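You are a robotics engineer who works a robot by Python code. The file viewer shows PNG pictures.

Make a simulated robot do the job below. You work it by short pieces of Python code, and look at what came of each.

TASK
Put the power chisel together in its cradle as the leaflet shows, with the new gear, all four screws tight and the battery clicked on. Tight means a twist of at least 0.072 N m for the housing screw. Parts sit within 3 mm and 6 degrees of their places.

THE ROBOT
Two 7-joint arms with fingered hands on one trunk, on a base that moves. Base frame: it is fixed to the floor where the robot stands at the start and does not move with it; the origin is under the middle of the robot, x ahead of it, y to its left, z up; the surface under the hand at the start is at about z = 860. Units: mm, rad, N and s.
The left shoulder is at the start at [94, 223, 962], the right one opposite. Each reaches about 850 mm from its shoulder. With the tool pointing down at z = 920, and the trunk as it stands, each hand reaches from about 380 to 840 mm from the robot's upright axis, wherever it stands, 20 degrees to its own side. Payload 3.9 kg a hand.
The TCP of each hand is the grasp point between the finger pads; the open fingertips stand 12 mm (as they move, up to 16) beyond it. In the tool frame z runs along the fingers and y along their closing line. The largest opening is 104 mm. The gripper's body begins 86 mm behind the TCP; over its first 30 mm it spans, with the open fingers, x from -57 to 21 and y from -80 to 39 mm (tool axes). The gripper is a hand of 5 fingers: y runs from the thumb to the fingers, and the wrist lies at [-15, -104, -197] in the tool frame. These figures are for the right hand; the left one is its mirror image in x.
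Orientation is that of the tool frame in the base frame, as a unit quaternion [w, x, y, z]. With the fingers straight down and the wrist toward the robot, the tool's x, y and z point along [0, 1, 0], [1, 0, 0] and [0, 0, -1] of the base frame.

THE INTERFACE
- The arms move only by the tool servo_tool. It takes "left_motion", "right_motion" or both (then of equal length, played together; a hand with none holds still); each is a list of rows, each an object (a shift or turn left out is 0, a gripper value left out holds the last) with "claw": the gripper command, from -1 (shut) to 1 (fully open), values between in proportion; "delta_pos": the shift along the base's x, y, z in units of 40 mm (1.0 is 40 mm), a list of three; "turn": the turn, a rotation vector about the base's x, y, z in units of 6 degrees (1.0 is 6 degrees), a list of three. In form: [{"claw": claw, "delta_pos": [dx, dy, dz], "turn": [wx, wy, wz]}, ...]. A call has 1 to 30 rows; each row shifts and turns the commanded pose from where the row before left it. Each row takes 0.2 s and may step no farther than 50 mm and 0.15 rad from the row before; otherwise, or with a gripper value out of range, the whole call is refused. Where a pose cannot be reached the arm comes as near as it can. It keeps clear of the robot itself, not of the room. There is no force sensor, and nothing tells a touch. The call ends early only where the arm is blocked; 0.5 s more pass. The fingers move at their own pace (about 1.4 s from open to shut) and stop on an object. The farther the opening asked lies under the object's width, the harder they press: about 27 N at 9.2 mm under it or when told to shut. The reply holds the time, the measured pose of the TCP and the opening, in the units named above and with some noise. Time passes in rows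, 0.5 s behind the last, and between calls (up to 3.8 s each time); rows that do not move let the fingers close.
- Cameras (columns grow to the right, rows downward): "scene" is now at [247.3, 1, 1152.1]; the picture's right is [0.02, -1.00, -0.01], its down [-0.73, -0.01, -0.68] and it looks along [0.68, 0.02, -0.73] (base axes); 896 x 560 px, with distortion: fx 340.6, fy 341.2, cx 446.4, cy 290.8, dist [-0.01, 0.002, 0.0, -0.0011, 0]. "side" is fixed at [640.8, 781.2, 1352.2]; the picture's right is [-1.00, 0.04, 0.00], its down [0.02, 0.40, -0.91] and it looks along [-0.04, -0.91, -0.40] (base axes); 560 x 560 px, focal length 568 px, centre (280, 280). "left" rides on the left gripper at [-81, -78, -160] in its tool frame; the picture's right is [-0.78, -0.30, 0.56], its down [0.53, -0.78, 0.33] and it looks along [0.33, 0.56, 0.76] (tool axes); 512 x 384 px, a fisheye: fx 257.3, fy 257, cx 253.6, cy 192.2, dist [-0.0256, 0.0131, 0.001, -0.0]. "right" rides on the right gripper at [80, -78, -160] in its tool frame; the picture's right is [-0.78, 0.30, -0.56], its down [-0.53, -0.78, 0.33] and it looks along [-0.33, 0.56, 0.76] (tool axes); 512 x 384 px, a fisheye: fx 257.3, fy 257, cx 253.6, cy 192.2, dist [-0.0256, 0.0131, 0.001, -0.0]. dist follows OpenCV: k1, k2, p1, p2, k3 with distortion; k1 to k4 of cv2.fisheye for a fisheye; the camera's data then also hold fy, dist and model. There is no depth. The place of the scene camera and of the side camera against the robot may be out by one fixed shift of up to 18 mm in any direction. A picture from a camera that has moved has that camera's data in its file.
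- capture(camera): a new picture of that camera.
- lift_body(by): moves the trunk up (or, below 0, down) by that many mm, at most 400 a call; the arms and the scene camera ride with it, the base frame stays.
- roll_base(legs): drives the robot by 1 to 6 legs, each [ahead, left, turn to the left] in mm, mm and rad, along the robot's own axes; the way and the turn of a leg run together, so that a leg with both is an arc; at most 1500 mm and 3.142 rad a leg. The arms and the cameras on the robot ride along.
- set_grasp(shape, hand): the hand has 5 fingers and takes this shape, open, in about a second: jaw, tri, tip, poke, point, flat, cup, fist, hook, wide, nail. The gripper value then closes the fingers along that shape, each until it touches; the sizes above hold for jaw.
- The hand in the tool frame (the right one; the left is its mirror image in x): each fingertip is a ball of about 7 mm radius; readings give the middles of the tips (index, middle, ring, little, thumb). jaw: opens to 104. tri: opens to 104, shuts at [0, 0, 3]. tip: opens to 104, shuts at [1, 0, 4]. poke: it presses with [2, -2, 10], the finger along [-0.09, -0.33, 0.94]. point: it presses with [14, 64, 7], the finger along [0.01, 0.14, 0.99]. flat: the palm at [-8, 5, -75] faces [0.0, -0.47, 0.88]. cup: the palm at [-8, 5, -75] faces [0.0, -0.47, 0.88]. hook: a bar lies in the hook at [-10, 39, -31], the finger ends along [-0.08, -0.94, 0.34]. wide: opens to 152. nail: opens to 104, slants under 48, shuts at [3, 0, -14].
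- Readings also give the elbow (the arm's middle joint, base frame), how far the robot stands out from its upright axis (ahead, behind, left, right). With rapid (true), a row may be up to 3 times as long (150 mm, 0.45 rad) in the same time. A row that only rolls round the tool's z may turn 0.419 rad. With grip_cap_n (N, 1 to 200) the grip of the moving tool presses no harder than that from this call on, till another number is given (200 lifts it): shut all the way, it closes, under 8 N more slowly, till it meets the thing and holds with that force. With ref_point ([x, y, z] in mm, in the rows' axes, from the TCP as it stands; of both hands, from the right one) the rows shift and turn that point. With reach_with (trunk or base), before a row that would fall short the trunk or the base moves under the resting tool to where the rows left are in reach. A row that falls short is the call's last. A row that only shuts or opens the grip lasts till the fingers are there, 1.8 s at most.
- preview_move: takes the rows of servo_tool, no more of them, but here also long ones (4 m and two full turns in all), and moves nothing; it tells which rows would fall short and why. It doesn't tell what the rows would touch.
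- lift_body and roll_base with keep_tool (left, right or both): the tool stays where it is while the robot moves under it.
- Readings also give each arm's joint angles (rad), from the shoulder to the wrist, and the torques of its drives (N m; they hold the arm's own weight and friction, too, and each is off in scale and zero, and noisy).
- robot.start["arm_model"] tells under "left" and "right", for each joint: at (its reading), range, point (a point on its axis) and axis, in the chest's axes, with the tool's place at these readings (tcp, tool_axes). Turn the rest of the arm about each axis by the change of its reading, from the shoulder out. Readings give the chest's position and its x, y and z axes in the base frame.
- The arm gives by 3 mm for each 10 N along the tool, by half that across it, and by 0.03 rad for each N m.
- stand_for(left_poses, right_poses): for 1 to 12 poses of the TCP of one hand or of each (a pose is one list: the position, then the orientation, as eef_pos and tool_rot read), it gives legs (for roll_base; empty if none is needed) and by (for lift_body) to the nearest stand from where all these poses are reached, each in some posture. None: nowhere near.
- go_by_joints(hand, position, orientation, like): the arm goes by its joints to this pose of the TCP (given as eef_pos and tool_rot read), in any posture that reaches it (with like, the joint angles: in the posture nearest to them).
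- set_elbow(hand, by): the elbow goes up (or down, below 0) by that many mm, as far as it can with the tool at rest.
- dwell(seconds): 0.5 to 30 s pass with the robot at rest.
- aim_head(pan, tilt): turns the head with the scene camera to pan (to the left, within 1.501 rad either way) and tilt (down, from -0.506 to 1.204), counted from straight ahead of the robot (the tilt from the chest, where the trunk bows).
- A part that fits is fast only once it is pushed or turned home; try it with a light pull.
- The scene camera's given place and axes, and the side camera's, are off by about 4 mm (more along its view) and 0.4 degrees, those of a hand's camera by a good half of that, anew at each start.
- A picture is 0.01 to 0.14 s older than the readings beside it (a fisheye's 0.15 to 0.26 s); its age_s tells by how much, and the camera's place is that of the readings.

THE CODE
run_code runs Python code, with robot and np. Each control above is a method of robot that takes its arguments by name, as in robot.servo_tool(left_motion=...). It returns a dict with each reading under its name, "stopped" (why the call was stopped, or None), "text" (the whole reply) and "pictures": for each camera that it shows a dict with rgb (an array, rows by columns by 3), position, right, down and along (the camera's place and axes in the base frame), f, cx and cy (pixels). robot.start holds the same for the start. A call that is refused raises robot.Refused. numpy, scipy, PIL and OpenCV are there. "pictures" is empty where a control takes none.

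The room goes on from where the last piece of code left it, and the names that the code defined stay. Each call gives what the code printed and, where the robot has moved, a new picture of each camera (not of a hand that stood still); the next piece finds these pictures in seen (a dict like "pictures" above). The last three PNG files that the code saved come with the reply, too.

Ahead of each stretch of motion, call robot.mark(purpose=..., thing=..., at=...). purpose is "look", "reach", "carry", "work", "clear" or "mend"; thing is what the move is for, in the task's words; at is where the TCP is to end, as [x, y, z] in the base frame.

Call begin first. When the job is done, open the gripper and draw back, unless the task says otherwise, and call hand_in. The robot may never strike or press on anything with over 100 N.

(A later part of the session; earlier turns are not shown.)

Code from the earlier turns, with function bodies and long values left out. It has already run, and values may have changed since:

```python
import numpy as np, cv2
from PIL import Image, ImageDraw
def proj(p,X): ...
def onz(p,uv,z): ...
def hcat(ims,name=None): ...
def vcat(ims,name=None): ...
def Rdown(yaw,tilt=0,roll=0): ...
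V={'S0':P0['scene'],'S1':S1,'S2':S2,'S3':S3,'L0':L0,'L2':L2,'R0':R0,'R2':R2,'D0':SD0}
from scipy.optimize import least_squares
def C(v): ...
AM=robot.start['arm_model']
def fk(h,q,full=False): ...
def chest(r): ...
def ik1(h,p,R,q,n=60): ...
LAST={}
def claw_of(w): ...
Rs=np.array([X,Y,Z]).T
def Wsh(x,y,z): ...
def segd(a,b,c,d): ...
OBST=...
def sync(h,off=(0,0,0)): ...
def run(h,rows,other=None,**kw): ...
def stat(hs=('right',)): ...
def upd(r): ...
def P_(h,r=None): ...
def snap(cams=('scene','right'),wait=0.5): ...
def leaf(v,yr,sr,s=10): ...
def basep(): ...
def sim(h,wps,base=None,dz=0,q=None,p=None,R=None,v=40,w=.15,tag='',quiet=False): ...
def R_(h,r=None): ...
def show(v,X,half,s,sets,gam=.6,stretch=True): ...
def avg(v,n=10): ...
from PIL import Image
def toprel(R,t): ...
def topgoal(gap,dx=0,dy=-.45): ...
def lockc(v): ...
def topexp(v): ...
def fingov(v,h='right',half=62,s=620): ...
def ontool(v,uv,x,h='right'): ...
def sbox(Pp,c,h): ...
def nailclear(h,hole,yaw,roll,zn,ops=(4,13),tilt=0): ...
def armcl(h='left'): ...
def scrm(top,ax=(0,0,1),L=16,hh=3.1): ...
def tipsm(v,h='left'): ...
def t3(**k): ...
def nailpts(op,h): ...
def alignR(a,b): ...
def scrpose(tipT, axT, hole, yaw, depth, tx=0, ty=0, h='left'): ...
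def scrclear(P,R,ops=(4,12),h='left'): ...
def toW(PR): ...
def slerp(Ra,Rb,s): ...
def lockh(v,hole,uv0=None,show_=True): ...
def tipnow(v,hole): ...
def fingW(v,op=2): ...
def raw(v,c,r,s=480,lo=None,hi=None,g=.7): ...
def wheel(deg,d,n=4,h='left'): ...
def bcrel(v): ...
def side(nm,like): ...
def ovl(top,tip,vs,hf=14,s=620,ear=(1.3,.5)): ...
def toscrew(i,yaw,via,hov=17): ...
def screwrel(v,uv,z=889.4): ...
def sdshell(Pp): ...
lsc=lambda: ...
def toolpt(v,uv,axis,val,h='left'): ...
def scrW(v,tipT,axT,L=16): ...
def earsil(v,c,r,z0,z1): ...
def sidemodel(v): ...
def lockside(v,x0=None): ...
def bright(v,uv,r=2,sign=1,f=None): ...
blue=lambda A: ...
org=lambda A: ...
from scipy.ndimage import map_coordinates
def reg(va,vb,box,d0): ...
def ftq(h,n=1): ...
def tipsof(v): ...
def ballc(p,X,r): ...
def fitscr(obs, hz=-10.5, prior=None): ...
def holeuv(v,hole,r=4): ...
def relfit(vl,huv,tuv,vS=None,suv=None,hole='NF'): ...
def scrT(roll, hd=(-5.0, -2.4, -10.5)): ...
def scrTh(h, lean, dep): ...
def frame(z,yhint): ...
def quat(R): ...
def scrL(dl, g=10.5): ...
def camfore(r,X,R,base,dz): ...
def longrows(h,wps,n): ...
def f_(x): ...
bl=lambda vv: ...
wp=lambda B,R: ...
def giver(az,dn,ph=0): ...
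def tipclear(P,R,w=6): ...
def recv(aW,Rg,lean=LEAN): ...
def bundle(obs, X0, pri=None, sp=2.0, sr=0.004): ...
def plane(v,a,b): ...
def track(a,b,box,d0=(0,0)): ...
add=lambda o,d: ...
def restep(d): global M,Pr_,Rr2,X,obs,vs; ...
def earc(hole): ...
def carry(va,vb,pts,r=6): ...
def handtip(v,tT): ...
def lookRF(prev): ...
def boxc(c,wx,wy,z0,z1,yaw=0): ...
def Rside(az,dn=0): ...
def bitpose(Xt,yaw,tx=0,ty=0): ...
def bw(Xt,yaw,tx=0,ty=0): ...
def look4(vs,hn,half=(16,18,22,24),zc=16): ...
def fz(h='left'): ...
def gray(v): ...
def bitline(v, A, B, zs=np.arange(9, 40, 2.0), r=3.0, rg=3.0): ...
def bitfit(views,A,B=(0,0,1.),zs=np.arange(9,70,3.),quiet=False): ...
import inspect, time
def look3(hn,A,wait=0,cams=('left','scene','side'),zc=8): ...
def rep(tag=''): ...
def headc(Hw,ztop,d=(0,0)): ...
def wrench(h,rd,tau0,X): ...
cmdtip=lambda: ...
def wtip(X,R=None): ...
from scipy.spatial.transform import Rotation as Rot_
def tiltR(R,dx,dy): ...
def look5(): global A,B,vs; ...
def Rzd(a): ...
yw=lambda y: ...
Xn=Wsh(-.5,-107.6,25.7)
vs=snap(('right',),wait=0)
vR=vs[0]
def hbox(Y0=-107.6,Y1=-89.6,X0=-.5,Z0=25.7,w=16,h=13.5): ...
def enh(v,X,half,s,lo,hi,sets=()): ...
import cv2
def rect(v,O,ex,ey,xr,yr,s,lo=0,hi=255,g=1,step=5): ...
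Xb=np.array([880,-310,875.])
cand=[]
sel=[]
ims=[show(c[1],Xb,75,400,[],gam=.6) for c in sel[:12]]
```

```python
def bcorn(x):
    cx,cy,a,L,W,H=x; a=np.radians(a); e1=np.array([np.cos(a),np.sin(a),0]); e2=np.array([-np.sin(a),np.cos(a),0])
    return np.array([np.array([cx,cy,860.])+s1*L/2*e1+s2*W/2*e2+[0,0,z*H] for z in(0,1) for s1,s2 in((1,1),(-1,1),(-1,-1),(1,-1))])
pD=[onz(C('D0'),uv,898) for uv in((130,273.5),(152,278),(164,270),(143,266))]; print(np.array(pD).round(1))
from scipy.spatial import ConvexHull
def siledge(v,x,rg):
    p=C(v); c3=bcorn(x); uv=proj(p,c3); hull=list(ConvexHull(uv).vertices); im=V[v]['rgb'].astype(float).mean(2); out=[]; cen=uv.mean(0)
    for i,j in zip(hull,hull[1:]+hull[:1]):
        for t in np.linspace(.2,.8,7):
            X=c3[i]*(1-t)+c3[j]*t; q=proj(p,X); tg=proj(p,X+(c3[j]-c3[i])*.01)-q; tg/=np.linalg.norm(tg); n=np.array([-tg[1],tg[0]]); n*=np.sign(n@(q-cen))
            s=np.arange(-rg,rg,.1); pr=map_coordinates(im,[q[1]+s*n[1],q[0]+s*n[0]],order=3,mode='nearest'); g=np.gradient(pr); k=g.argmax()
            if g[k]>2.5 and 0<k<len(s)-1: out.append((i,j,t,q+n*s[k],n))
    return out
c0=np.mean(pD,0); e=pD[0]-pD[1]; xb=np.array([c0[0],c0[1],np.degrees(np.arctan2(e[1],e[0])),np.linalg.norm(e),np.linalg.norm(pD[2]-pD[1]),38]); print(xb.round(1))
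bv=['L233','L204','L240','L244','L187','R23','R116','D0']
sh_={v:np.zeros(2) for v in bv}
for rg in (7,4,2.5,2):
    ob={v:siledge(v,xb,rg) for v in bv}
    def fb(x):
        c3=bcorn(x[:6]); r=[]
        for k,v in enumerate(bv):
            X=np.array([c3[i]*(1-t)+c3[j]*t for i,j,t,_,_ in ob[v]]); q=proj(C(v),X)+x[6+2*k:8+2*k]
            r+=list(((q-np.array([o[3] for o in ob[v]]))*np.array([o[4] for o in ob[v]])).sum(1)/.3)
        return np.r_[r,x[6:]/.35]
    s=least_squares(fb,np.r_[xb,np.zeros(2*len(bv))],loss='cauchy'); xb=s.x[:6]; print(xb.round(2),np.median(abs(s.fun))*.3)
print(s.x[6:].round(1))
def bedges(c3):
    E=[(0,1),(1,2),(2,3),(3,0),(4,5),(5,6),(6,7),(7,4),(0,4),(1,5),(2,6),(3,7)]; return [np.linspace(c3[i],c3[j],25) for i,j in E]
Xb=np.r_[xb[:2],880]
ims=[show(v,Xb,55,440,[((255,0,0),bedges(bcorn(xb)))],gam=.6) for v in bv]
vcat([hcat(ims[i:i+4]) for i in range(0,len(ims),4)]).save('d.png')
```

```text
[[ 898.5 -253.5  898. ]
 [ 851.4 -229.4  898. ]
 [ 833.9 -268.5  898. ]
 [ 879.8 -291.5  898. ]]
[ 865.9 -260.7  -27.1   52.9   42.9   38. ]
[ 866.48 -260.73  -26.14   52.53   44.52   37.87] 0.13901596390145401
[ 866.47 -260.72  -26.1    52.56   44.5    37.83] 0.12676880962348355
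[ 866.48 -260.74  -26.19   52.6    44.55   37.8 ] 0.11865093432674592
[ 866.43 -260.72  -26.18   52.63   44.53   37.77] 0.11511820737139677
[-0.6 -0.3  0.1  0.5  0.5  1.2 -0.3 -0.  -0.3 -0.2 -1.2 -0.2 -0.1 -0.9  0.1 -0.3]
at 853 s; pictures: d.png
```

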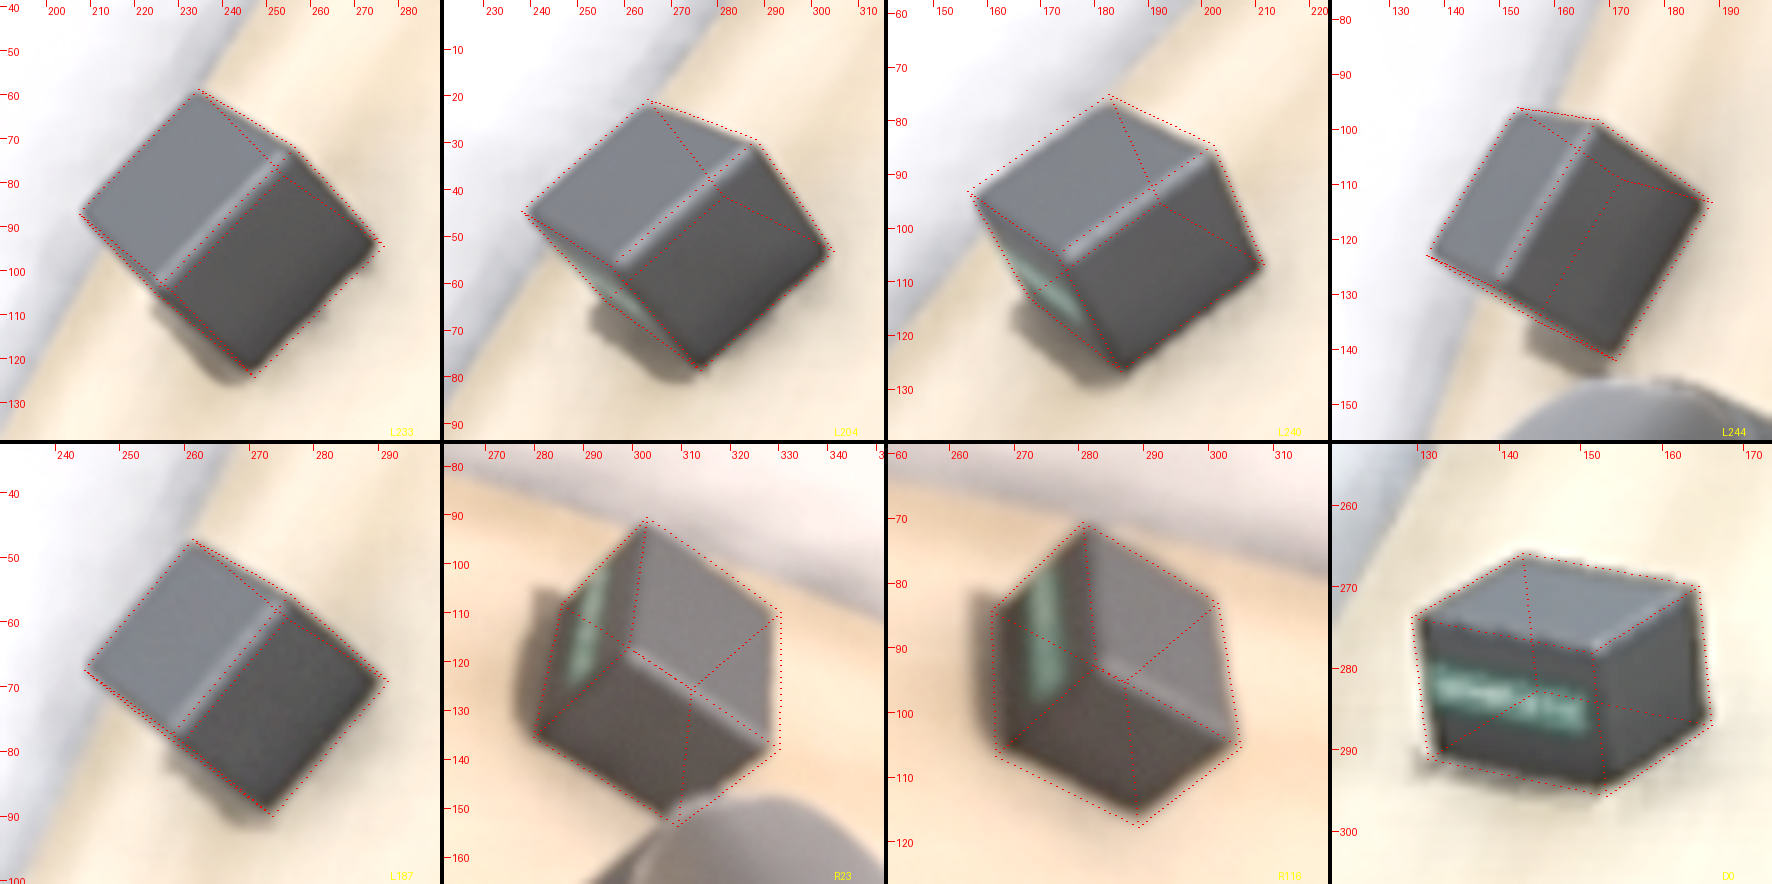

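```python
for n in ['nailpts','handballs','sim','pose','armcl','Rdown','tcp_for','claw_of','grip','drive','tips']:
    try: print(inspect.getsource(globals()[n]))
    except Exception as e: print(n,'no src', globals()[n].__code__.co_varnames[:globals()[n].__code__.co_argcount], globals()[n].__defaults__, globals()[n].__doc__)
print({k:(np.array(v).shape if not isinstance(v,tuple) else v) for k,v in OBST.items()})
print(LAST['chest position'],LAST['chest axes'],LAST['stands out'],LAST['trunk travel left (down, up)'])
```

```text
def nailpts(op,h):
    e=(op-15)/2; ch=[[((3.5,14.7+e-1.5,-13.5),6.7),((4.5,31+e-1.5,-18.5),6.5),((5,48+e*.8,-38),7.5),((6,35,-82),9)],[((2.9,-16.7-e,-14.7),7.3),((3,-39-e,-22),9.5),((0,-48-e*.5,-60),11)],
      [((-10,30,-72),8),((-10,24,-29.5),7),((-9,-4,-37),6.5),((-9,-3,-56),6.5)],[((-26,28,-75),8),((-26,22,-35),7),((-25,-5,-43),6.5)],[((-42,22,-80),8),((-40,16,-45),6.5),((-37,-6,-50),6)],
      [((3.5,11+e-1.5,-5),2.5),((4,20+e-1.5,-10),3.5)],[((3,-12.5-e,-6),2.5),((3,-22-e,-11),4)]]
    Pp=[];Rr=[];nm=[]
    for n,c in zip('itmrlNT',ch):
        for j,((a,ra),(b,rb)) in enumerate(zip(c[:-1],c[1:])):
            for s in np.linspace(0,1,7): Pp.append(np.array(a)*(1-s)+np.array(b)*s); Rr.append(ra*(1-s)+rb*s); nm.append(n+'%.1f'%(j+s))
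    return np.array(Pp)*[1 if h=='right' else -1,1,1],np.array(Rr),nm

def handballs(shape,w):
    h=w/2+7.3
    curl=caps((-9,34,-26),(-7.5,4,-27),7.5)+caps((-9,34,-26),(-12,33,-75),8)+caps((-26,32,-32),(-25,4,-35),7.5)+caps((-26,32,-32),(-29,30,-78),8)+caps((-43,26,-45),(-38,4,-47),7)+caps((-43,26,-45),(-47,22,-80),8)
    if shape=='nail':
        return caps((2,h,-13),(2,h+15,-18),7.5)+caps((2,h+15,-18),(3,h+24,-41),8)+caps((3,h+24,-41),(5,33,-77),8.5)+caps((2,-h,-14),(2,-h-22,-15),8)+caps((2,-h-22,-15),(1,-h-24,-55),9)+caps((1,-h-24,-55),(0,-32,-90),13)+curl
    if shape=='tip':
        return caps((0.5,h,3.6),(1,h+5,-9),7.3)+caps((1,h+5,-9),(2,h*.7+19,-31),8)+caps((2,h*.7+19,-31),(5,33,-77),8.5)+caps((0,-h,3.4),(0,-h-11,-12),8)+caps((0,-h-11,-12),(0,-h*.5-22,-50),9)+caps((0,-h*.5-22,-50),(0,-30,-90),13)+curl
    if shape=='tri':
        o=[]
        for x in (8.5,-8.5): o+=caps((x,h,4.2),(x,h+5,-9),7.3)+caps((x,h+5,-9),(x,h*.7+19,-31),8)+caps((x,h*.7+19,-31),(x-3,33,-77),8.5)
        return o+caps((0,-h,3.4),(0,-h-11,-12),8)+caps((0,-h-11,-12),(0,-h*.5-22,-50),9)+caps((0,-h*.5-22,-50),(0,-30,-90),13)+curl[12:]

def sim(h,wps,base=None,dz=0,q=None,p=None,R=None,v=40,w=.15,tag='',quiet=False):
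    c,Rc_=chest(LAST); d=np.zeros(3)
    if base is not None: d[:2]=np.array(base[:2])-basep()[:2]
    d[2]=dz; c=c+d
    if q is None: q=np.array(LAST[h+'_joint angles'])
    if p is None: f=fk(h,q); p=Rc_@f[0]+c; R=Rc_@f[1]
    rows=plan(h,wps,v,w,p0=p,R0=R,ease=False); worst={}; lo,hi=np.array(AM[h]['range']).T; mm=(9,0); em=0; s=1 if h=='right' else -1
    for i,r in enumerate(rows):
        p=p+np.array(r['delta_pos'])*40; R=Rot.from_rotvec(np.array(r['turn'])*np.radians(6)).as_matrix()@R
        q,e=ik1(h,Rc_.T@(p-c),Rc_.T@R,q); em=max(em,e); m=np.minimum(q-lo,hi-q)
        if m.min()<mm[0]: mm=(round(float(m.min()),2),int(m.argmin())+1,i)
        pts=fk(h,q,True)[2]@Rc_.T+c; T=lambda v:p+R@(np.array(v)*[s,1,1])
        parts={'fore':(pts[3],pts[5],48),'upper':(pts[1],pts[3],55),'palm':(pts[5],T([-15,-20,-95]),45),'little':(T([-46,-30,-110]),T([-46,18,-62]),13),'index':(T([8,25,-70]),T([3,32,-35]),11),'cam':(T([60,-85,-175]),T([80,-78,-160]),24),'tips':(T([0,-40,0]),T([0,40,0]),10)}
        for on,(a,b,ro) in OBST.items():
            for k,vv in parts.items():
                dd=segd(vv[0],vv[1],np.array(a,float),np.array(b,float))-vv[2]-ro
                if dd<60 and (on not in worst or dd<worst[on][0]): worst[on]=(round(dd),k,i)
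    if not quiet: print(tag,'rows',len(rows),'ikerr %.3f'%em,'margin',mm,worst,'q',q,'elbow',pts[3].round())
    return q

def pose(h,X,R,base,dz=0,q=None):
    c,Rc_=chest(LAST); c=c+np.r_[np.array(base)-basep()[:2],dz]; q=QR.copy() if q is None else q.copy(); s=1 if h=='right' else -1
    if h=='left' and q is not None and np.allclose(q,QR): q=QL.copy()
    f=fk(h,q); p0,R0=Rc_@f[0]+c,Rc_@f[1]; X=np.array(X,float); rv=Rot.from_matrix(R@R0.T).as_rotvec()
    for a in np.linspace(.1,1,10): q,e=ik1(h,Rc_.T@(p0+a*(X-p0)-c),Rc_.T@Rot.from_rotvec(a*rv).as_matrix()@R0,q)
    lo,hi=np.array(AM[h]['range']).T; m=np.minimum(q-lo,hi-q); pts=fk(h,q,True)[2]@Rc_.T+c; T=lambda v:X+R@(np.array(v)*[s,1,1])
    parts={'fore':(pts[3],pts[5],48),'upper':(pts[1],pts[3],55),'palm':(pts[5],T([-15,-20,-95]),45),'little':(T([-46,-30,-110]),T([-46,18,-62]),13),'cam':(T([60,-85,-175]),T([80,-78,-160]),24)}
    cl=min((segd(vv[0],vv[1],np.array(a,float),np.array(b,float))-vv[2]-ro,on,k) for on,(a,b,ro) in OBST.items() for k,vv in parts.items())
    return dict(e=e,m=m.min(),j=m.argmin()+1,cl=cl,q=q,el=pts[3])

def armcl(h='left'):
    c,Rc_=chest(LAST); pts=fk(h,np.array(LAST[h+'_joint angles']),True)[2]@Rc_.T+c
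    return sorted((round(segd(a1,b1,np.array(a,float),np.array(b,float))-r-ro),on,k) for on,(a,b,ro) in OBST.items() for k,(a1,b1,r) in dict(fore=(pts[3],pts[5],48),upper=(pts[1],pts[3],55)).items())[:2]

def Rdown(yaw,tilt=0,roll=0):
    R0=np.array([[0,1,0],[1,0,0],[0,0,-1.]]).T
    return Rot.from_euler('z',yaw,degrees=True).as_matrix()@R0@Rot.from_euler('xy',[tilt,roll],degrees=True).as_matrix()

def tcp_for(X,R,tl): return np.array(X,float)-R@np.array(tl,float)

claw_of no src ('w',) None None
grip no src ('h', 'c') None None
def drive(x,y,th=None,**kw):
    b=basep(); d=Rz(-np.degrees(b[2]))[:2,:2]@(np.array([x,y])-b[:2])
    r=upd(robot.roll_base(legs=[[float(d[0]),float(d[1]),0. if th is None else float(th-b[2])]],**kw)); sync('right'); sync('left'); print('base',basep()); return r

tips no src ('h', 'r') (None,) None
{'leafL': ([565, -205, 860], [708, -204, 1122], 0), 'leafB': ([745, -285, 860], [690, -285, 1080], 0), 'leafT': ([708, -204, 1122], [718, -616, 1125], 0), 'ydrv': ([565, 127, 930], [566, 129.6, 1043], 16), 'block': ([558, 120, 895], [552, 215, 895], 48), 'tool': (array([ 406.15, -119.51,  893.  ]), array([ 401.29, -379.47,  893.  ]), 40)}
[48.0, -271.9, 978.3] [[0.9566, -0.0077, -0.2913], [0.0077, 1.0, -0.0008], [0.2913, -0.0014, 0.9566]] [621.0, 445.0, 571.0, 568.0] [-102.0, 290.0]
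at 853 s; pictures: none, as the robot has not moved
```

```python
seenc=set()
for k in V:
    rd=V[k].get('rd')
    if not rd or 'chest position' not in rd: continue
    b=rd['robot x, y, heading']; key=(int(round(rd['chest position'][2]/8)),)
    if key not in seenc: seenc.add(key); print(k,np.round(np.array(rd['chest position'])-[b[0],b[1],0]),np.round(rd['chest axes'][0],3),rd['trunk travel left (down, up)'])
print(AM['left']['point'][:2],AM['left']['range'])
OBST['rdrv']=([554.6,211.4,950],[553,211,1070],28)
ca=np.array([-.379,.925,0]); Cs=np.array([730.2,95.3,871.9])
Pk=Cs+23*ca; print(Pk)
for lean in (0,10):
  for dz in (0,100,200):
    Rp=Rdown(22.3,0,-lean); print('lean',lean,'dz',dz,'wrist',(Pk+Rp@[15,-104,-197]).round(0))
    Ri=Rdown(-181,0,-lean); Xi=Wsh(-.5,-107.6-23-3,25.7)
    w1=[(P_('left')+[0,0,90],R_('left'),None),(np.array([640,130,1130.]),Rdown(10,0,0),None),(Pk+[0,0,120],Rp,None),(Pk,Rp,None)]
    q=sim('left',w1,dz=dz,tag=' pick')
    w2=[(Pk+[0,0,70],Rp,None),(np.array([660,0,960.]),Rdown(-15,0,-lean),None),(np.array([520,-120,990.]),Rdown(-70,0,-lean),None),(np.array([440,-300,990.]),Rdown(-130,0,-lean),None),(Xi+[0,-10,50],Ri,None),(Xi,Ri,None)]
    q=sim('left',w2,dz=dz,q=q,tag=' ins')
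```

```text
S10 [ 58.   3. 971.] [ 0.95  0.   -0.3 ] [-100.0, 291.0]
S14 [ 56.   2. 974.] [ 0.95  0.01 -0.29] [-101.0, 290.0]
[[37.6, 154.5, 0.0], [37.6, 224.0, -0.1]] [[-1.15192, 2.96706], [-0.40143, 2.56563], [-2.56563, 2.56563], [0.03491, 2.51327], [-2.86234, 2.86234], [-2.00713, 2.00713], [-3.00197, 3.00197]]
[721.48 116.58 871.9 ]
lean 0 dz 0 wrist [ 620.   91. 1069.]
 pick rows 13 ikerr 0.000 margin (0.22, 6, 1) {'rdrv': (-11, 'tips', 0), 'ydrv': (-35, 'fore', 12)} q [ 2.06  0.78 -1.58  1.08  1.21 -1.26  0.74] elbow [ 330.  165. 1015.]
 ins rows 27 ikerr 0.061 margin (0.0, 2, 24) {'ydrv': (-9, 'fore', 0), 'rdrv': (27, 'fore', 0), 'tool': (24, 'tips', 26)} q [ 2.17 -0.4  -1.57  0.74  2.47 -1.92 -1.84] elbow [ 365. -197. 1056.]
lean 0 dz 100 wrist [ 620.   91. 1069.]
 pick rows 11 ikerr 0.000 margin (0.4, 6, 0) {'rdrv': (22, 'fore', 10), 'ydrv': (-28, 'fore', 10)} q [ 1.91  0.81 -1.65  1.15  1.14 -1.08  0.86] elbow [ 328.  173. 1076.]
 ins rows 27 ikerr 0.019 margin (0.0, 2, 25) {'ydrv': (2, 'fore', 0), 'rdrv': (28, 'fore', 0), 'tool': (24, 'tips', 26)} q [ 1.97 -0.39 -1.62  0.81  2.31 -1.8  -1.87] elbow [ 378. -194. 1097.]
lean 0 dz 200 wrist [ 620.   91. 1069.]
 pick rows 14 ikerr 0.000 margin (0.41, 6, 0) {'rdrv': (26, 'fore', 13), 'ydrv': (-18, 'fore', 13)} q [ 1.75  0.78 -1.7   1.09  1.07 -0.9   0.95] elbow [ 333.  165. 1135.]
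 ins rows 27 ikerr 0.013 margin (0.0, 2, 25) {'ydrv': (14, 'fore', 0), 'rdrv': (35, 'fore', 0), 'tool': (24, 'tips', 26)} q [ 1.73 -0.4  -1.62  0.79  2.08 -1.73 -1.93] elbow [ 376. -196. 1127.]
lean 10 dz 0 wrist [ 607.  122. 1063.]
 pick rows 13 ikerr 0.000 margin (0.22, 6, 1) {'rdrv': (-11, 'tips', 0), 'ydrv': (-50, 'fore', 12), 'block': (53, 'palm', 12)} q [ 2.02  0.85 -1.51  1.11  1.3  -1.17  0.75] elbow [ 316.  183. 1003.]
 ins rows 27 ikerr 0.137 margin (0.0, 6, 22) {'ydrv': (-17, 'fore', 0), 'rdrv': (3, 'fore', 0), 'tool': (24, 'tips', 26)} q [ 2.13 -0.4  -1.49  0.78  2.37 -2.01 -1.7 ] elbow [ 368. -197. 1046.]
lean 10 dz 100 wrist [ 607.  122. 1063.]
 pick rows 11 ikerr 0.000 margin (0.4, 6, 0) {'rdrv': (-1, 'fore', 10), 'ydrv': (-43, 'fore', 10), 'block': (53, 'palm', 10)} q [ 1.87  0.88 -1.59  1.17  1.24 -0.97  0.85] elbow [ 311.  191. 1067.]
 ins rows 27 ikerr 0.112 margin (0.0, 2, 24) {'ydrv': (-7, 'fore', 0), 'rdrv': (4, 'fore', 0), 'tool': (24, 'tips', 26)} q [ 1.8  -0.4  -1.33  0.85  1.97 -2.01 -1.67] elbow [ 378. -196. 1054.]
lean 10 dz 200 wrist [ 607.  122. 1063.]
 pick rows 14 ikerr 0.000 margin (0.41, 6, 0) {'rdrv': (1, 'fore', 13), 'ydrv': (-35, 'fore', 13), 'block': (53, 'palm', 13)} q [ 1.71  0.85 -1.65  1.11  1.18 -0.77  0.92] elbow [ 316.  182. 1129.]
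 ins rows 27 ikerr 0.185 margin (0.0, 2, 24) {'ydrv': (2, 'fore', 0), 'rdrv': (10, 'fore', 0), 'tool': (24, 'tips', 26)} q [ 1.6  -0.4  -1.35  0.75  1.73 -1.92 -1.74] elbow [ 369. -197. 1095.]
at 853 s; pictures: none, as the robot has not moved
```

```python
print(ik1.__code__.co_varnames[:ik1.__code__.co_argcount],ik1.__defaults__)
def chestat(b,dz=0):
    c,Rc0=chest(LAST); b0=basep(); D=Rzd(np.degrees(b[2]-b0[2])); return D@(c-[b0[0],b0[1],0])+[b[0],b[1],dz],D@Rc0
def clear(h,q,X,R,c,Rc0,skip=()):
    s=1 if h=='right' else -1; pts=fk(h,q,True)[2]@Rc0.T+c; T=lambda v:X+R@(np.array(v)*[s,1,1])
    parts={'fore':(pts[3],pts[5],48),'upper':(pts[1],pts[3],55),'palm':(pts[5],T([-15,-20,-95]),45),'little':(T([-46,-30,-110]),T([-46,18,-62]),13),'cam':(T([60,-85,-175]),T([80,-78,-160]),24)}
    cl=min((round(segd(vv[0],vv[1],np.array(a,float),np.array(b,float))-vv[2]-ro),on,k) for on,(a,b,ro) in OBST.items() if on not in skip for k,vv in parts.items())
    return cl,pts
def jac6(h,q):
    f0=fk(h,q); J=np.zeros((6,7))
    for i in range(7):
        d=np.zeros(7); d[i]=1e-4; f1=fk(h,q+d); J[:3,i]=(f1[0]-f0[0])/1e-4/200; J[3:,i]=Rot_.from_matrix(f1[1]@f0[1].T).as_rotvec()/1e-4
    return J
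def family(h,X,R,b,q0,dz=0,n=14,stp=.09):
    c,Rc0=chestat(b,dz); X=np.array(X,float); lo,hi=np.array(AM[h]['range']).T
    q=np.array(q0,float); f=fk(h,q); p0,R0=Rc0@f[0]+c,Rc0@f[1]; rv=Rot_.from_matrix(R@R0.T).as_rotvec()
    for a in np.linspace(.125,1,8): q,e=ik1(h,Rc0.T@(p0+a*(X-p0)-c),Rc0.T@Rot_.from_rotvec(a*rv).as_matrix()@R0,q)
    out=[]
    for sg in (1,-1):
        qq=q.copy(); nv0=None
        for k in range(n):
            qq,e=ik1(h,Rc0.T@(X-c),Rc0.T@R,qq); m=np.minimum(qq-lo,hi-qq)
            if e<.004 and (k or sg>0):
                cl,pts=clear(h,qq,X,R,c,Rc0); out.append(dict(m=round(float(m.min()),2),j=int(m.argmin())+1,cl=cl,el=pts[3].round(),q=qq.copy(),k=k*sg))
            nv=np.linalg.svd(jac6(h,qq))[2][-1]
            nv*=(sg*np.sign(nv[0]+1e-9)) if nv0 is None else np.sign(nv@nv0); nv0=nv; qq=np.clip(qq+stp*2*nv,lo,hi)
    return sorted(out,key=lambda o:o['k'])
q0=np.array(LAST['left_joint angles']); qi=np.array([2.17,-.2,-1.57,1.0,2.47,-1.8,-1.84])
t_=time.time()
for lean in (10,18):
  Rp=Rdown(22.3,0,lean); Ri=Rdown(-181,0,lean)
  for b in [(-6,-272.6,0),(40,-350,0),(40,-420,0),(70,-480,0)]:
    F1=family('left',Pk,Rp,b,q0,n=7); F2=family('left',Xi,Ri,b,qi,n=7)
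    b1=max(F1,key=lambda o:min(o['m']*150,o['cl'][0]),default=None); b2=max(F2,key=lambda o:min(o['m']*150,o['cl'][0]),default=None)
    f_=lambda o: None if o is None else (o['m'],o['j'],o['cl'],o['el'],o['q'].round(2))
    print(lean,b,'\n   pick',f_(b1),'\n   ins ',f_(b2))
print(time.time()-t_)
```

```text
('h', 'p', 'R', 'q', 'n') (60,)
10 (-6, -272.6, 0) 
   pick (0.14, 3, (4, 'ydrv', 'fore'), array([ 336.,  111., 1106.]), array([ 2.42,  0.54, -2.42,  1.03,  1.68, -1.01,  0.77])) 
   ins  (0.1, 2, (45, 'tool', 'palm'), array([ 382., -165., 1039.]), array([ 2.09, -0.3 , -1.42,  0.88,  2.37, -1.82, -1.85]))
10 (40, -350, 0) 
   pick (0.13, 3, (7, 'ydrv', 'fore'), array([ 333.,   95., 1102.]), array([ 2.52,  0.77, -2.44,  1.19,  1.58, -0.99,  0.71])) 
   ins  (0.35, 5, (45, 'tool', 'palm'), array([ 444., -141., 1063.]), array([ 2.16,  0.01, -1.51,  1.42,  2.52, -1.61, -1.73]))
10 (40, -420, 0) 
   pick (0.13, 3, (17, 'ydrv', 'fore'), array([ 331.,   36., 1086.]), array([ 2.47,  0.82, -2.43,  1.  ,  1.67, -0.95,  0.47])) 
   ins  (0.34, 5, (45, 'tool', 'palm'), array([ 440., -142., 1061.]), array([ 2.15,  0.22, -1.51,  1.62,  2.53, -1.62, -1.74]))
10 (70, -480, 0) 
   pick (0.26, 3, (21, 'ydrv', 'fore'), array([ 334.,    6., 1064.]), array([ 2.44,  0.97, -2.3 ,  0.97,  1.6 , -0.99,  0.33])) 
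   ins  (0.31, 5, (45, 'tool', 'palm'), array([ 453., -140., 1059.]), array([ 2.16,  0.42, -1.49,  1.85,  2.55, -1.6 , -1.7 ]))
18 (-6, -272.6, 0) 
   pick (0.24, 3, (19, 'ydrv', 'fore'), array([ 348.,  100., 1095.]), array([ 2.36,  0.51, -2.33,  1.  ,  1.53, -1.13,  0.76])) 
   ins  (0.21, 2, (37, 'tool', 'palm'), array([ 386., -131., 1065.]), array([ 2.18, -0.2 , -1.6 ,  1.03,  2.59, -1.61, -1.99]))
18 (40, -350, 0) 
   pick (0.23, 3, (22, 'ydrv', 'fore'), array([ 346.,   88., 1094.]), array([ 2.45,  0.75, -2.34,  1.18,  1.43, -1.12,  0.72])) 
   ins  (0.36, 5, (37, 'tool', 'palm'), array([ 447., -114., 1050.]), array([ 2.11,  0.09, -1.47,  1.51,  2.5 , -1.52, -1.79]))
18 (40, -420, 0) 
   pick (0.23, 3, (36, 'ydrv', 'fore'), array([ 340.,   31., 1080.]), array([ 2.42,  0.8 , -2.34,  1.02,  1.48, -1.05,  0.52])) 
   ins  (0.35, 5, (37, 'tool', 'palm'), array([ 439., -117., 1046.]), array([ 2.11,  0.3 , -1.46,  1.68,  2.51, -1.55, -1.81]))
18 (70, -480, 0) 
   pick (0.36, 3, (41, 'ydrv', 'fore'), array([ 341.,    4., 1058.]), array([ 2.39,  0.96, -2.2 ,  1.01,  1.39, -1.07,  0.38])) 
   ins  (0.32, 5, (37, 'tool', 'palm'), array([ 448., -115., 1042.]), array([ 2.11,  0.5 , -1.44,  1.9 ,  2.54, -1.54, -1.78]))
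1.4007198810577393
at 853 s; pictures: none, as the robot has not moved
```

```python
OBST['wall']=([1950,-600,1050],[1950,300,1050],1000)
OBST['leafS']=([735,-212,865],[712,-208,1110],0)
lean=18; Rp=Rdown(22.3,0,lean); Ri=Rdown(-181,0,lean)
Bc=np.array([866.4,-260.7,887.])
def bestof(h,X,R,b,qs,dz=0):
    F=[]
    for q_ in qs: F+=family(h,X,R,b,q_,dz=dz,n=8)
    o=max(F,key=lambda o:min(o['m']*150,o['cl'][0]),default=None); return None if o is None else (o['m'],o['j'],o['cl'],[int(x) for x in o['el']],o['q'].round(2))
qb=np.array([2.45,0.1,-1.2,1.19,2.13,-1.49,-0.43])
for bl in (-22,):
    Rb=Rdown(-116.2,0,bl); print('batt wrist',(Bc+Rb@[15,-104,-197]).round(0))
Bp=Wsh(0,191,47.3+27); print(Bp)
Rq=Rdown(-1,0,bl); print('place wrist',(Bp+Rq@[15,-104,-197]).round(0))
for b in [(-6,-272.6,0),(70,-230,-.52),(70,-300,-.52),(70,-200,-.75),(70,-150,-.4),(30,-330,-.3)]:
    print(b); print('   pick',bestof('left',Pk,Rp,b,[q0])); print('   ins ',bestof('left',Xi,Ri,b,[qi])); print('   batt',bestof('left',Bc,Rb,b,[qb])); print('   plac',bestof('left',Bp,Rq,b,[q0]))
for b in [(-100,-272,0),(-150,-350,0),(-100,-400,0),(-50,-450,-.3),(-150,-300,-.5),(-100,-450,-.5)]:
    print(b,'   plac',bestof('left',Bp,Rq,b,[q0]))
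```

```text
batt wrist [ 991. -206. 1064.]
[ 405.98 -128.51  952.3 ]
place wrist [ 304.  -39. 1129.]
(-6, -272.6, 0)
   pick (0.24, 3, (19, 'ydrv', 'fore'), [348, 100, 1095], array([ 2.36,  0.51, -2.33,  1.  ,  1.53, -1.13,  0.76]))
   ins  (0.21, 2, (37, 'tool', 'palm'), [386, -131, 1065], array([ 2.18, -0.2 , -1.6 ,  1.03,  2.59, -1.61, -1.99]))
   batt None
   plac (0.14, 4, (63, 'tool', 'little'), [306, 192, 934], array([ 1.64,  0.85, -0.55,  2.38,  1.46, -1.83,  1.44]))
(70, -230, -0.52)
   pick (0.3, 6, (-34, 'ydrv', 'fore'), [409, 212, 991], array([ 1.36,  1.69, -0.81,  1.85,  0.99, -1.7 ,  0.87]))
   ins  (0.24, 5, (37, 'tool', 'palm'), [557, -110, 1103], array([ 2.34,  0.44, -1.75,  1.77,  2.62, -1.15, -1.61]))
   batt None
   plac None
(70, -300, -0.52)
   pick (0.51, 6, (-8, 'ydrv', 'fore'), [370, 156, 1013], array([ 1.35,  1.84, -0.89,  1.75,  1.06, -1.5 ,  0.74]))
   ins  (0.25, 5, (31, 'tool', 'upper'), [560, -110, 1096], array([ 2.37,  0.65, -1.74,  1.98,  2.61, -1.17, -1.59]))
   batt None
   plac None
(70, -200, -0.75)
   pick (0.47, 6, (-27, 'ydrv', 'fore'), [394, 206, 1039], array([ 1.42,  2.09, -1.02,  1.94,  1.12, -1.54,  0.94]))
   ins  (0.22, 5, (25, 'tool', 'upper'), [582, -116, 1115], array([ 2.47,  0.66, -1.91,  1.9 ,  2.64, -1.07, -1.57]))
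   batt None
   plac None
(70, -150, -0.4)
   pick (0.0, 3, (-32, 'ydrv', 'fore'), [438, 256, 1087], array([ 2.9 ,  1.13, -2.57,  1.84,  1.23, -1.56,  1.21]))
   ins  (0.41, 5, (37, 'tool', 'palm'), [528, -108, 1058], array([ 2.14,  0.04, -1.54,  1.33,  2.45, -1.33, -1.59]))
   batt None
   plac None
(30, -330, -0.3)
   pick (0.07, 3, (7, 'ydrv', 'fore'), [354, 125, 1054], array([ 2.8 ,  1.23, -2.5 ,  1.43,  1.18, -1.31,  0.74]))
   ins  (0.3, 5, (37, 'tool', 'palm'), [492, -106, 1071], array([ 2.22,  0.45, -1.61,  1.74,  2.56, -1.37, -1.72]))
   batt None
   plac None
(-100, -272, 0)    plac (0.43, 4, (63, 'tool', 'little'), [206, 201, 971], array([ 1.83,  0.9 , -0.94,  2.09,  1.39, -1.53,  1.24]))
(-150, -350, 0)    plac (0.49, 6, (63, 'tool', 'little'), [137, 137, 948], array([ 1.7 ,  0.97, -0.79,  1.87,  1.4 , -1.52,  0.92]))
(-100, -400, 0)    plac (0.42, 6, (63, 'tool', 'little'), [138, 115, 928], array([ 1.49,  1.12, -0.51,  1.99,  1.49, -1.59,  0.86]))
(-50, -450, -0.3)    plac (0.38, 4, (63, 'tool', 'little'), [30, 52, 1034], array([ 1.55,  2.18, -0.83,  2.13,  2.06, -1.13,  0.49]))
(-150, -300, -0.5)    plac (0.34, 4, (63, 'tool', 'little'), [113, 169, 1019], array([ 1.47,  1.91, -0.67,  2.17,  1.7 , -1.24,  1.01]))
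(-100, -450, -0.5)    plac (0.42, 2, (63, 'tool', 'little'), [84, 31, 932], array([ 2.14,  2.14, -1.09,  2.01,  1.81, -1.54,  0.53]))
at 853 s; pictures: none, as the robot has not moved
```

```python
for bl in (25,35):
    Rb=Rdown(-116.2,0,bl); Rq=Rdown(-1,0,bl); print('lean',bl,'batt wrist',(Bc+Rb@[15,-104,-197]).round(0),'place wrist',(Bp+Rq@[15,-104,-197]).round(0))
    for b in [(70,-230,-.52),(70,-300,-.52),(70,-200,-.75),(70,-150,-.4),(70,-272,-.35)]:
        print(b,'   batt',bestof('left',Bc,Rb,b,[qb]))
    for b in [(-6,-272,0),(-100,-272,0),(-150,-350,0),(-100,-400,0),(-150,-300,-.5),(-100,-450,-.5)]:
        print(b,'   plac',bestof('left',Bp,Rq,b,[q0]))
r=robot.stand_for(left_poses=[list(map(float,np.r_[Bc,quat(Rdown(-116.2,0,30))]))]); print(r if not isinstance(r,dict) else r.get('text'))
```

```text
lean 25 batt wrist [ 850. -137. 1072.] place wrist [ 301. -196. 1137.]
(70, -230, -0.52)    batt (0.29, 5, (30, 'tool', 'upper'), [572, -17, 1048], array([ 2.22,  0.75, -2.02,  0.74,  2.57, -1.27, -1.8 ]))
(70, -300, -0.52)    batt (0.21, 5, (17, 'tool', 'upper'), [560, -49, 1053], array([ 2.3 ,  0.86, -2.15,  0.77,  2.65, -1.32, -1.9 ]))
(70, -200, -0.75)    batt (0.36, 3, (20, 'tool', 'upper'), [588, 14, 1048], array([ 2.46,  1.1 , -2.2 ,  1.  ,  2.47, -1.2 , -1.7 ]))
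(70, -150, -0.4)    batt None
(70, -272, -0.35)    batt (0.18, 5, (17, 'tool', 'upper'), [554, -87, 1032], array([ 2.11,  0.41, -2.  ,  0.32,  2.68, -1.46, -1.95]))
(-6, -272, 0)    plac (0.23, 6, (68, 'tool', 'palm'), [288, 104, 1176], array([ 2.67,  0.54, -1.72,  2.23,  1.63, -1.78,  1.4 ]))
(-100, -272, 0)    plac (0.32, 1, (68, 'tool', 'palm'), [206, 89, 1174], array([ 2.65,  0.48, -1.9 ,  1.96,  1.5 , -1.61,  1.19]))
(-150, -350, 0)    plac (0.39, 6, (68, 'tool', 'palm'), [155, 69, 1122], array([ 2.51,  0.69, -1.83,  1.88,  1.32, -1.62,  0.94]))
(-100, -400, 0)    plac (0.33, 6, (68, 'tool', 'palm'), [160, 70, 1104], array([ 2.56,  0.9 , -1.81,  2.08,  1.33, -1.67,  0.91]))
(-150, -300, -0.5)    plac (0.04, 6, (68, 'tool', 'palm'), [242, 92, 1064], array([ 2.93,  1.26, -2.11,  2.22,  1.32, -1.97,  1.02]))
(-100, -450, -0.5)    plac (0.2, 4, (68, 'tool', 'palm'), [72, 1, 1108], array([ 1.21,  2.29, -0.53,  2.32,  1.49, -1.4 ,  0.64]))
lean 35 batt wrist [ 822. -123. 1057.] place wrist [ 300. -227. 1122.]
(70, -230, -0.52)    batt (0.27, 5, (32, 'ydrv', 'upper'), [558, 27, 1053], array([ 2.31,  0.88, -2.11,  1.01,  2.6 , -1.01, -1.87]))
(70, -300, -0.52)    batt (0.28, 5, (18, 'tool', 'upper'), [544, -3, 1045], array([ 2.34,  1.01, -2.11,  1.02,  2.58, -1.11, -1.94]))
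(70, -200, -0.75)    batt (0.82, 5, (11, 'block', 'upper'), [584, 48, 979], array([ 1.94,  1.27, -1.36,  1.21,  2.04, -1.17, -1.59]))
(70, -150, -0.4)    batt (0.54, 6, (37, 'block', 'upper'), [565, -15, 937], array([ 1.71,  0.31, -0.46,  0.7 ,  1.22, -1.46, -1.67]))
(70, -272, -0.35)    batt (0.26, 5, (35, 'tool', 'upper'), [541, -10, 1040], array([ 2.16,  0.65, -1.94,  0.78,  2.6 , -1.13, -1.95]))
(-6, -272, 0)    plac (0.21, 6, (62, 'tool', 'palm'), [284, 64, 1203], array([ 2.75,  0.4 , -1.82,  2.2 ,  1.65, -1.79,  1.37]))
(-100, -272, 0)    plac (0.3, 6, (62, 'tool', 'palm'), [216, 58, 1181], array([ 2.65,  0.38, -1.93,  1.94,  1.47, -1.7 ,  1.15]))
(-150, -350, 0)    plac (0.37, 1, (62, 'tool', 'palm'), [157, 38, 1152], array([ 2.6 ,  0.57, -1.99,  1.88,  1.32, -1.63,  0.94]))
(-100, -400, 0)    plac (0.31, 1, (62, 'tool', 'palm'), [167, 44, 1136], array([ 2.66,  0.79, -1.97,  2.09,  1.3 , -1.69,  0.92]))
(-150, -300, -0.5)    plac (0.01, 6, (62, 'tool', 'palm'), [249, 70, 1095], array([ 2.94,  1.14, -2.22,  2.22,  1.3 , -2.  ,  1.02]))
(-100, -450, -0.5)    plac (0.13, 4, (62, 'tool', 'palm'), [74, -29, 1158], array([ 1.  ,  2.4 , -0.46,  2.38,  1.41, -1.34,  0.72]))
legs: [[150.0, 0.0, 0.0], [0.0, 0.0, -1.047]]
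by: 100.0
at 853 s; pictures: scene, side
```

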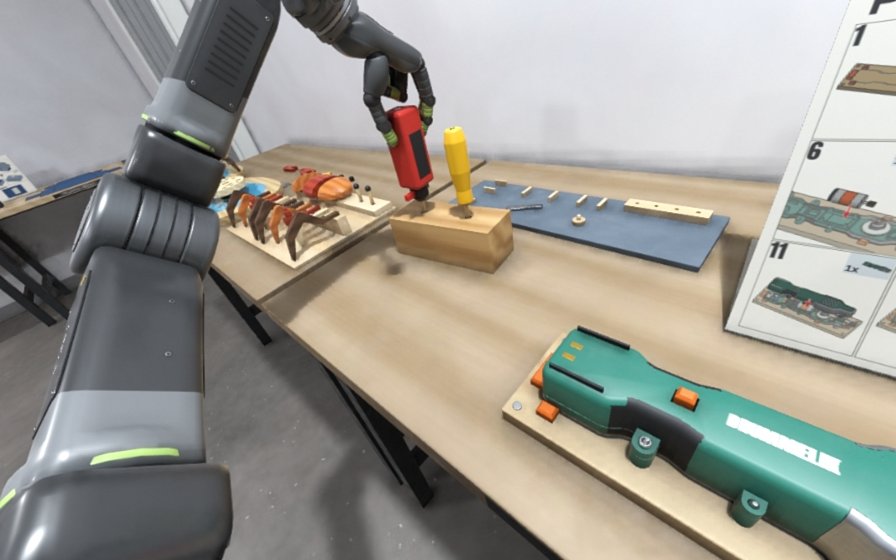

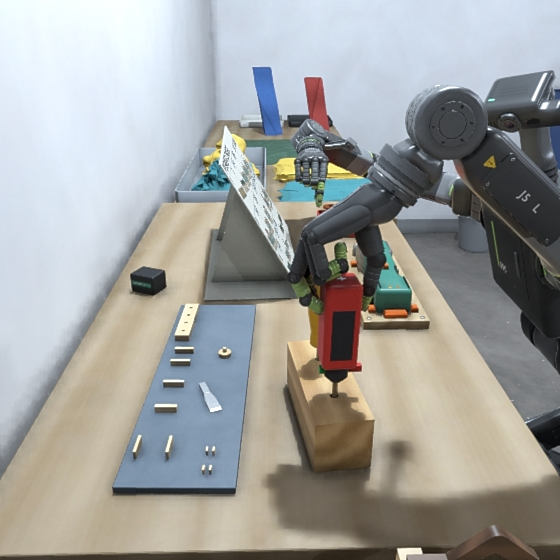

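```python
robot.mark(purpose='clear',thing='cordless driver',at=[float(x) for x in (P_('left')+[0,0,100]).round(0)])
run('left',[{'claw':float(claw_of(68))}]); stat(['left'])
r=upd(robot.lift_body(by=100)); sync('left'); sync('right'); print(r['stopped']); stat(['left','right'])
print(LAST['chest position'],LAST['chest axes'],LAST['stands out'],LAST['trunk travel left (down, up)'],LAST['robot x, y, heading'],LAST['left_elbow'])
```

```text
left t 854.3 [ 555.01  211.93 1057.54] ypr [-15.13   2.94  10.77] open 68.5 q [ 2.45  1.09 -1.43  1.21  1.51 -1.67 -0.21] m-c [ 0.37 -2.54  2.97]
None
left t 856.1 [ 556.73  213.88 1155.74] ypr [-15.11   2.71  10.72] open 68.5 q [ 1.86  0.89 -0.72  1.05  1.07 -1.82 -0.35] m-c [0. 0. 0.]
right t 856.1 [ 506.58 -448.25 1084.17] ypr [ 87.53 -34.94   0.5 ] open 14.8 q [ 1.28  0.65 -0.38  1.39  2.04 -1.59 -0.77] m-c [0. 0. 0.]
[2.2, -272.3, 1086.4] [[0.9915, -0.0078, -0.1301], [0.0078, 1.0, -0.0008], [0.1301, -0.0003, 0.9915]] [633.0, 413.0, 551.0, 488.0] [-202.0, 190.0] [-6.0, -272.6, -0.007] [250.6, 192.2, 1130.5]
at 856 s; pictures: scene, right, left, side
```

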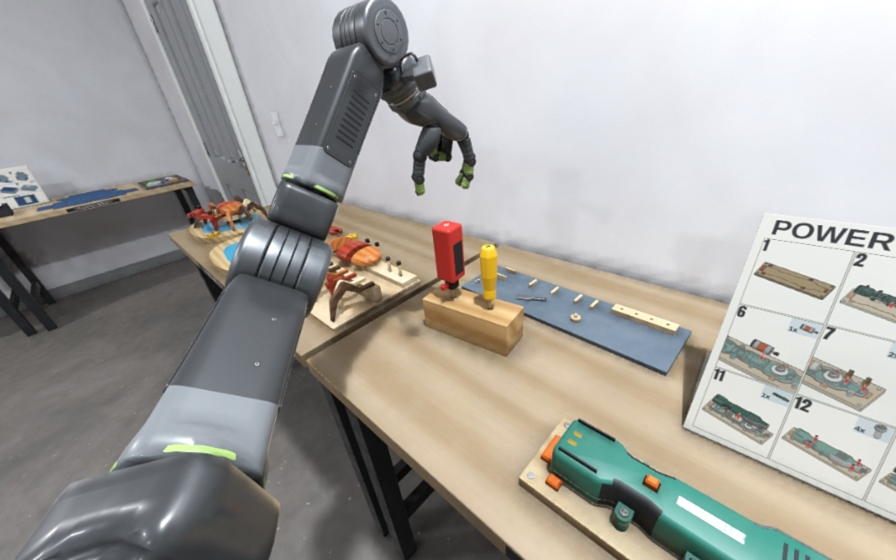

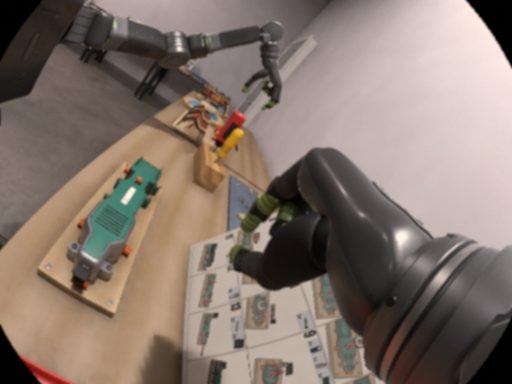

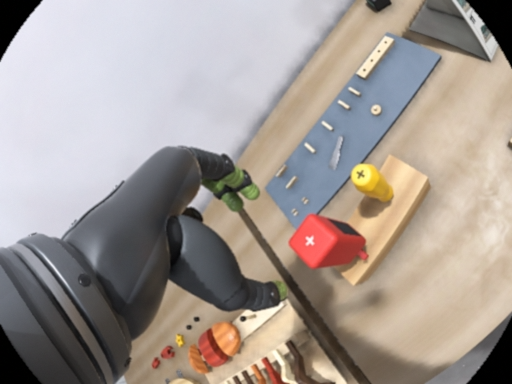

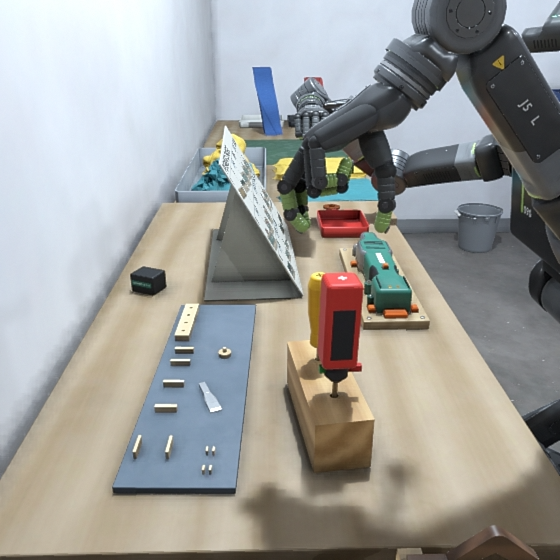

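```python
q0=np.array(LAST['left_joint angles']); q0b=np.array([2.36,0.51,-2.33,1.,1.53,-1.13,0.76])
for lean in (10,16):
  Rp=Rdown(22.3,0,lean); Ri=Rdown(-181,0,lean)
  for b in [(40,-272.6,0),(70,-330,0),(70,-380,0),(70,-330,-.2),(70,-400,-.25)]:
    print(lean,b); print('   pick',bestof('left',Pk,Rp,b,[q0,q0b])); print('   ins ',bestof('left',Xi,Ri,b,[qi]))
for bl in (30,):
    Rb=Rdown(-116.2,0,bl); Rq=Rdown(-1,0,bl)
    for b in [(70,-230,-.52),(70,-300,-.6),(70,-272,-.75),(70,-272,-.9),(70,-200,-.75)]:
        print(b,'   batt',bestof('left',Bc,Rb,b,[qb]))
    for b in [(70,-272,0),(20,-300,0),(-30,-300,0),(-80,-350,0)]:
        print(b,'   plac',bestof('left',Bp,Rq,b,[q0]))
```

```text
10 (40, -272.6, 0)
   pick (0.48, 6, (12, 'ydrv', 'fore'), [364, 36, 929], array([ 1.14,  0.27, -0.07,  1.11, -0.09, -1.52,  0.18]))
   ins  (0.14, 2, (45, 'tool', 'palm'), [397, -153, 1080], array([ 1.69, -0.26, -1.49,  1.01,  2.18, -1.68, -1.88]))
10 (70, -330, 0)
   pick (0.46, 6, (16, 'ydrv', 'fore'), [373, 17, 918], array([ 1.07,  0.39, -0.03,  1.2 ,  0.01, -1.55,  0.11]))
   ins  (0.35, 6, (45, 'tool', 'palm'), [441, -142, 1055], array([ 1.61, -0.05, -1.4 ,  1.39,  2.11, -1.66, -1.71]))
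10 (70, -380, 0)
   pick (0.54, 6, (22, 'tool', 'upper'), [372, -15, 932], array([ 1.11,  0.45,  0.02,  1.09,  0.04, -1.47,  0.02]))
   ins  (0.35, 6, (45, 'tool', 'palm'), [442, -142, 1053], array([ 1.6 ,  0.1 , -1.39,  1.55,  2.13, -1.66, -1.7 ]))
10 (70, -330, -0.2)
   pick (0.38, 6, (7, 'ydrv', 'fore'), [376, 56, 907], array([ 0.84,  0.71,  0.04,  1.41,  0.22, -1.62,  0.23]))
   ins  (0.37, 6, (45, 'tool', 'palm'), [483, -141, 1031], array([ 1.53,  0.19, -1.3 ,  1.6 ,  2.06, -1.64, -1.55]))
10 (70, -400, -0.25)
   pick (0.51, 6, (15, 'ydrv', 'fore'), [364, 24, 932], array([ 0.76,  0.91,  0.11,  1.29,  0.39, -1.5 ,  0.17]))
   ins  (0.39, 6, (45, 'tool', 'palm'), [490, -141, 1031], array([ 1.51,  0.47, -1.29,  1.84,  2.11, -1.62, -1.53]))
16 (40, -272.6, 0)
   pick (0.47, 6, (28, 'ydrv', 'fore'), [368, 30, 933], array([ 1.15,  0.25, -0.12,  1.08, -0.17, -1.53,  0.17]))
   ins  (0.21, 2, (39, 'tool', 'palm'), [403, -130, 1072], array([ 1.66, -0.19, -1.46,  1.11,  2.18, -1.6 , -1.91]))
16 (70, -330, 0)
   pick (0.45, 6, (33, 'ydrv', 'fore'), [376, 12, 920], array([ 1.08,  0.37, -0.08,  1.19, -0.07, -1.55,  0.1 ]))
   ins  (0.41, 2, (39, 'tool', 'palm'), [441, -123, 1045], array([ 1.58,  0.01, -1.37,  1.46,  2.11, -1.59, -1.76]))
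16 (70, -380, 0)
   pick (0.53, 6, (35, 'tool', 'upper'), [369, -3, 938], array([ 1.12,  0.49, -0.14,  1.09,  0.06, -1.47,  0.09]))
   ins  (0.4, 6, (39, 'tool', 'palm'), [440, -124, 1043], array([ 1.57,  0.16, -1.36,  1.6 ,  2.13, -1.6 , -1.75]))
16 (70, -330, -0.2)
   pick (0.36, 6, (23, 'ydrv', 'fore'), [382, 48, 907], array([ 0.87,  0.69, -0.  ,  1.41,  0.12, -1.65,  0.2 ]))
   ins  (0.43, 6, (39, 'tool', 'palm'), [482, -122, 1022], array([ 1.5 ,  0.25, -1.27,  1.66,  2.04, -1.57, -1.6 ]))
16 (70, -400, -0.25)
   pick (0.48, 6, (31, 'ydrv', 'fore'), [371, 16, 929], array([ 0.79,  0.88,  0.07,  1.3 ,  0.28, -1.53,  0.15]))
   ins  (0.44, 6, (39, 'tool', 'palm'), [485, -122, 1023], array([ 1.48,  0.53, -1.25,  1.89,  2.1 , -1.56, -1.6 ]))
(70, -230, -0.52)    batt (0.49, 4, (63, 'leafS', 'fore'), [547, -40, 1044], array([ 1.52,  0.62, -1.  ,  0.53,  1.81, -1.3 , -1.91]))
(70, -300, -0.6)    batt (0.71, 4, (63, 'leafS', 'fore'), [546, -41, 1055], array([ 1.54,  0.97, -1.28,  0.74,  2.12, -1.26, -1.95]))
(70, -272, -0.75)    batt (0.68, 6, (63, 'wall', 'palm'), [556, -23, 1016], array([ 1.16,  1.12, -0.66,  0.94,  1.82, -1.33, -1.8 ]))
(70, -272, -0.9)    batt (0.77, 5, (63, 'wall', 'palm'), [559, -8, 1047], array([ 0.84,  1.42, -0.57,  1.07,  2.09, -1.2 , -1.84]))
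(70, -200, -0.75)    batt (0.6, 6, (60, 'block', 'upper'), [566, -16, 986], array([ 1.15,  0.89, -0.39,  0.92,  1.48, -1.41, -1.71]))
(70, -272, 0)    plac (0.06, 4, (65, 'tool', 'palm'), [390, 61, 1226], array([ 2.2 ,  0.4 , -1.77,  2.45,  1.42, -1.9 ,  1.76]))
(20, -300, 0)    plac (0.15, 4, (65, 'tool', 'palm'), [324, 78, 1214], array([ 2.19,  0.55, -1.85,  2.37,  1.27, -1.82,  1.54]))
(-30, -300, 0)    plac (0.3, 4, (65, 'tool', 'palm'), [268, 72, 1231], array([ 2.26,  0.52, -1.98,  2.21,  1.23, -1.67,  1.42]))
(-80, -350, 0)    plac (0.41, 4, (65, 'tool', 'palm'), [199, 59, 1221], array([ 2.28,  0.65, -2.08,  2.1 ,  1.14, -1.54,  1.23]))
at 856 s; pictures: none, as the robot has not moved
```

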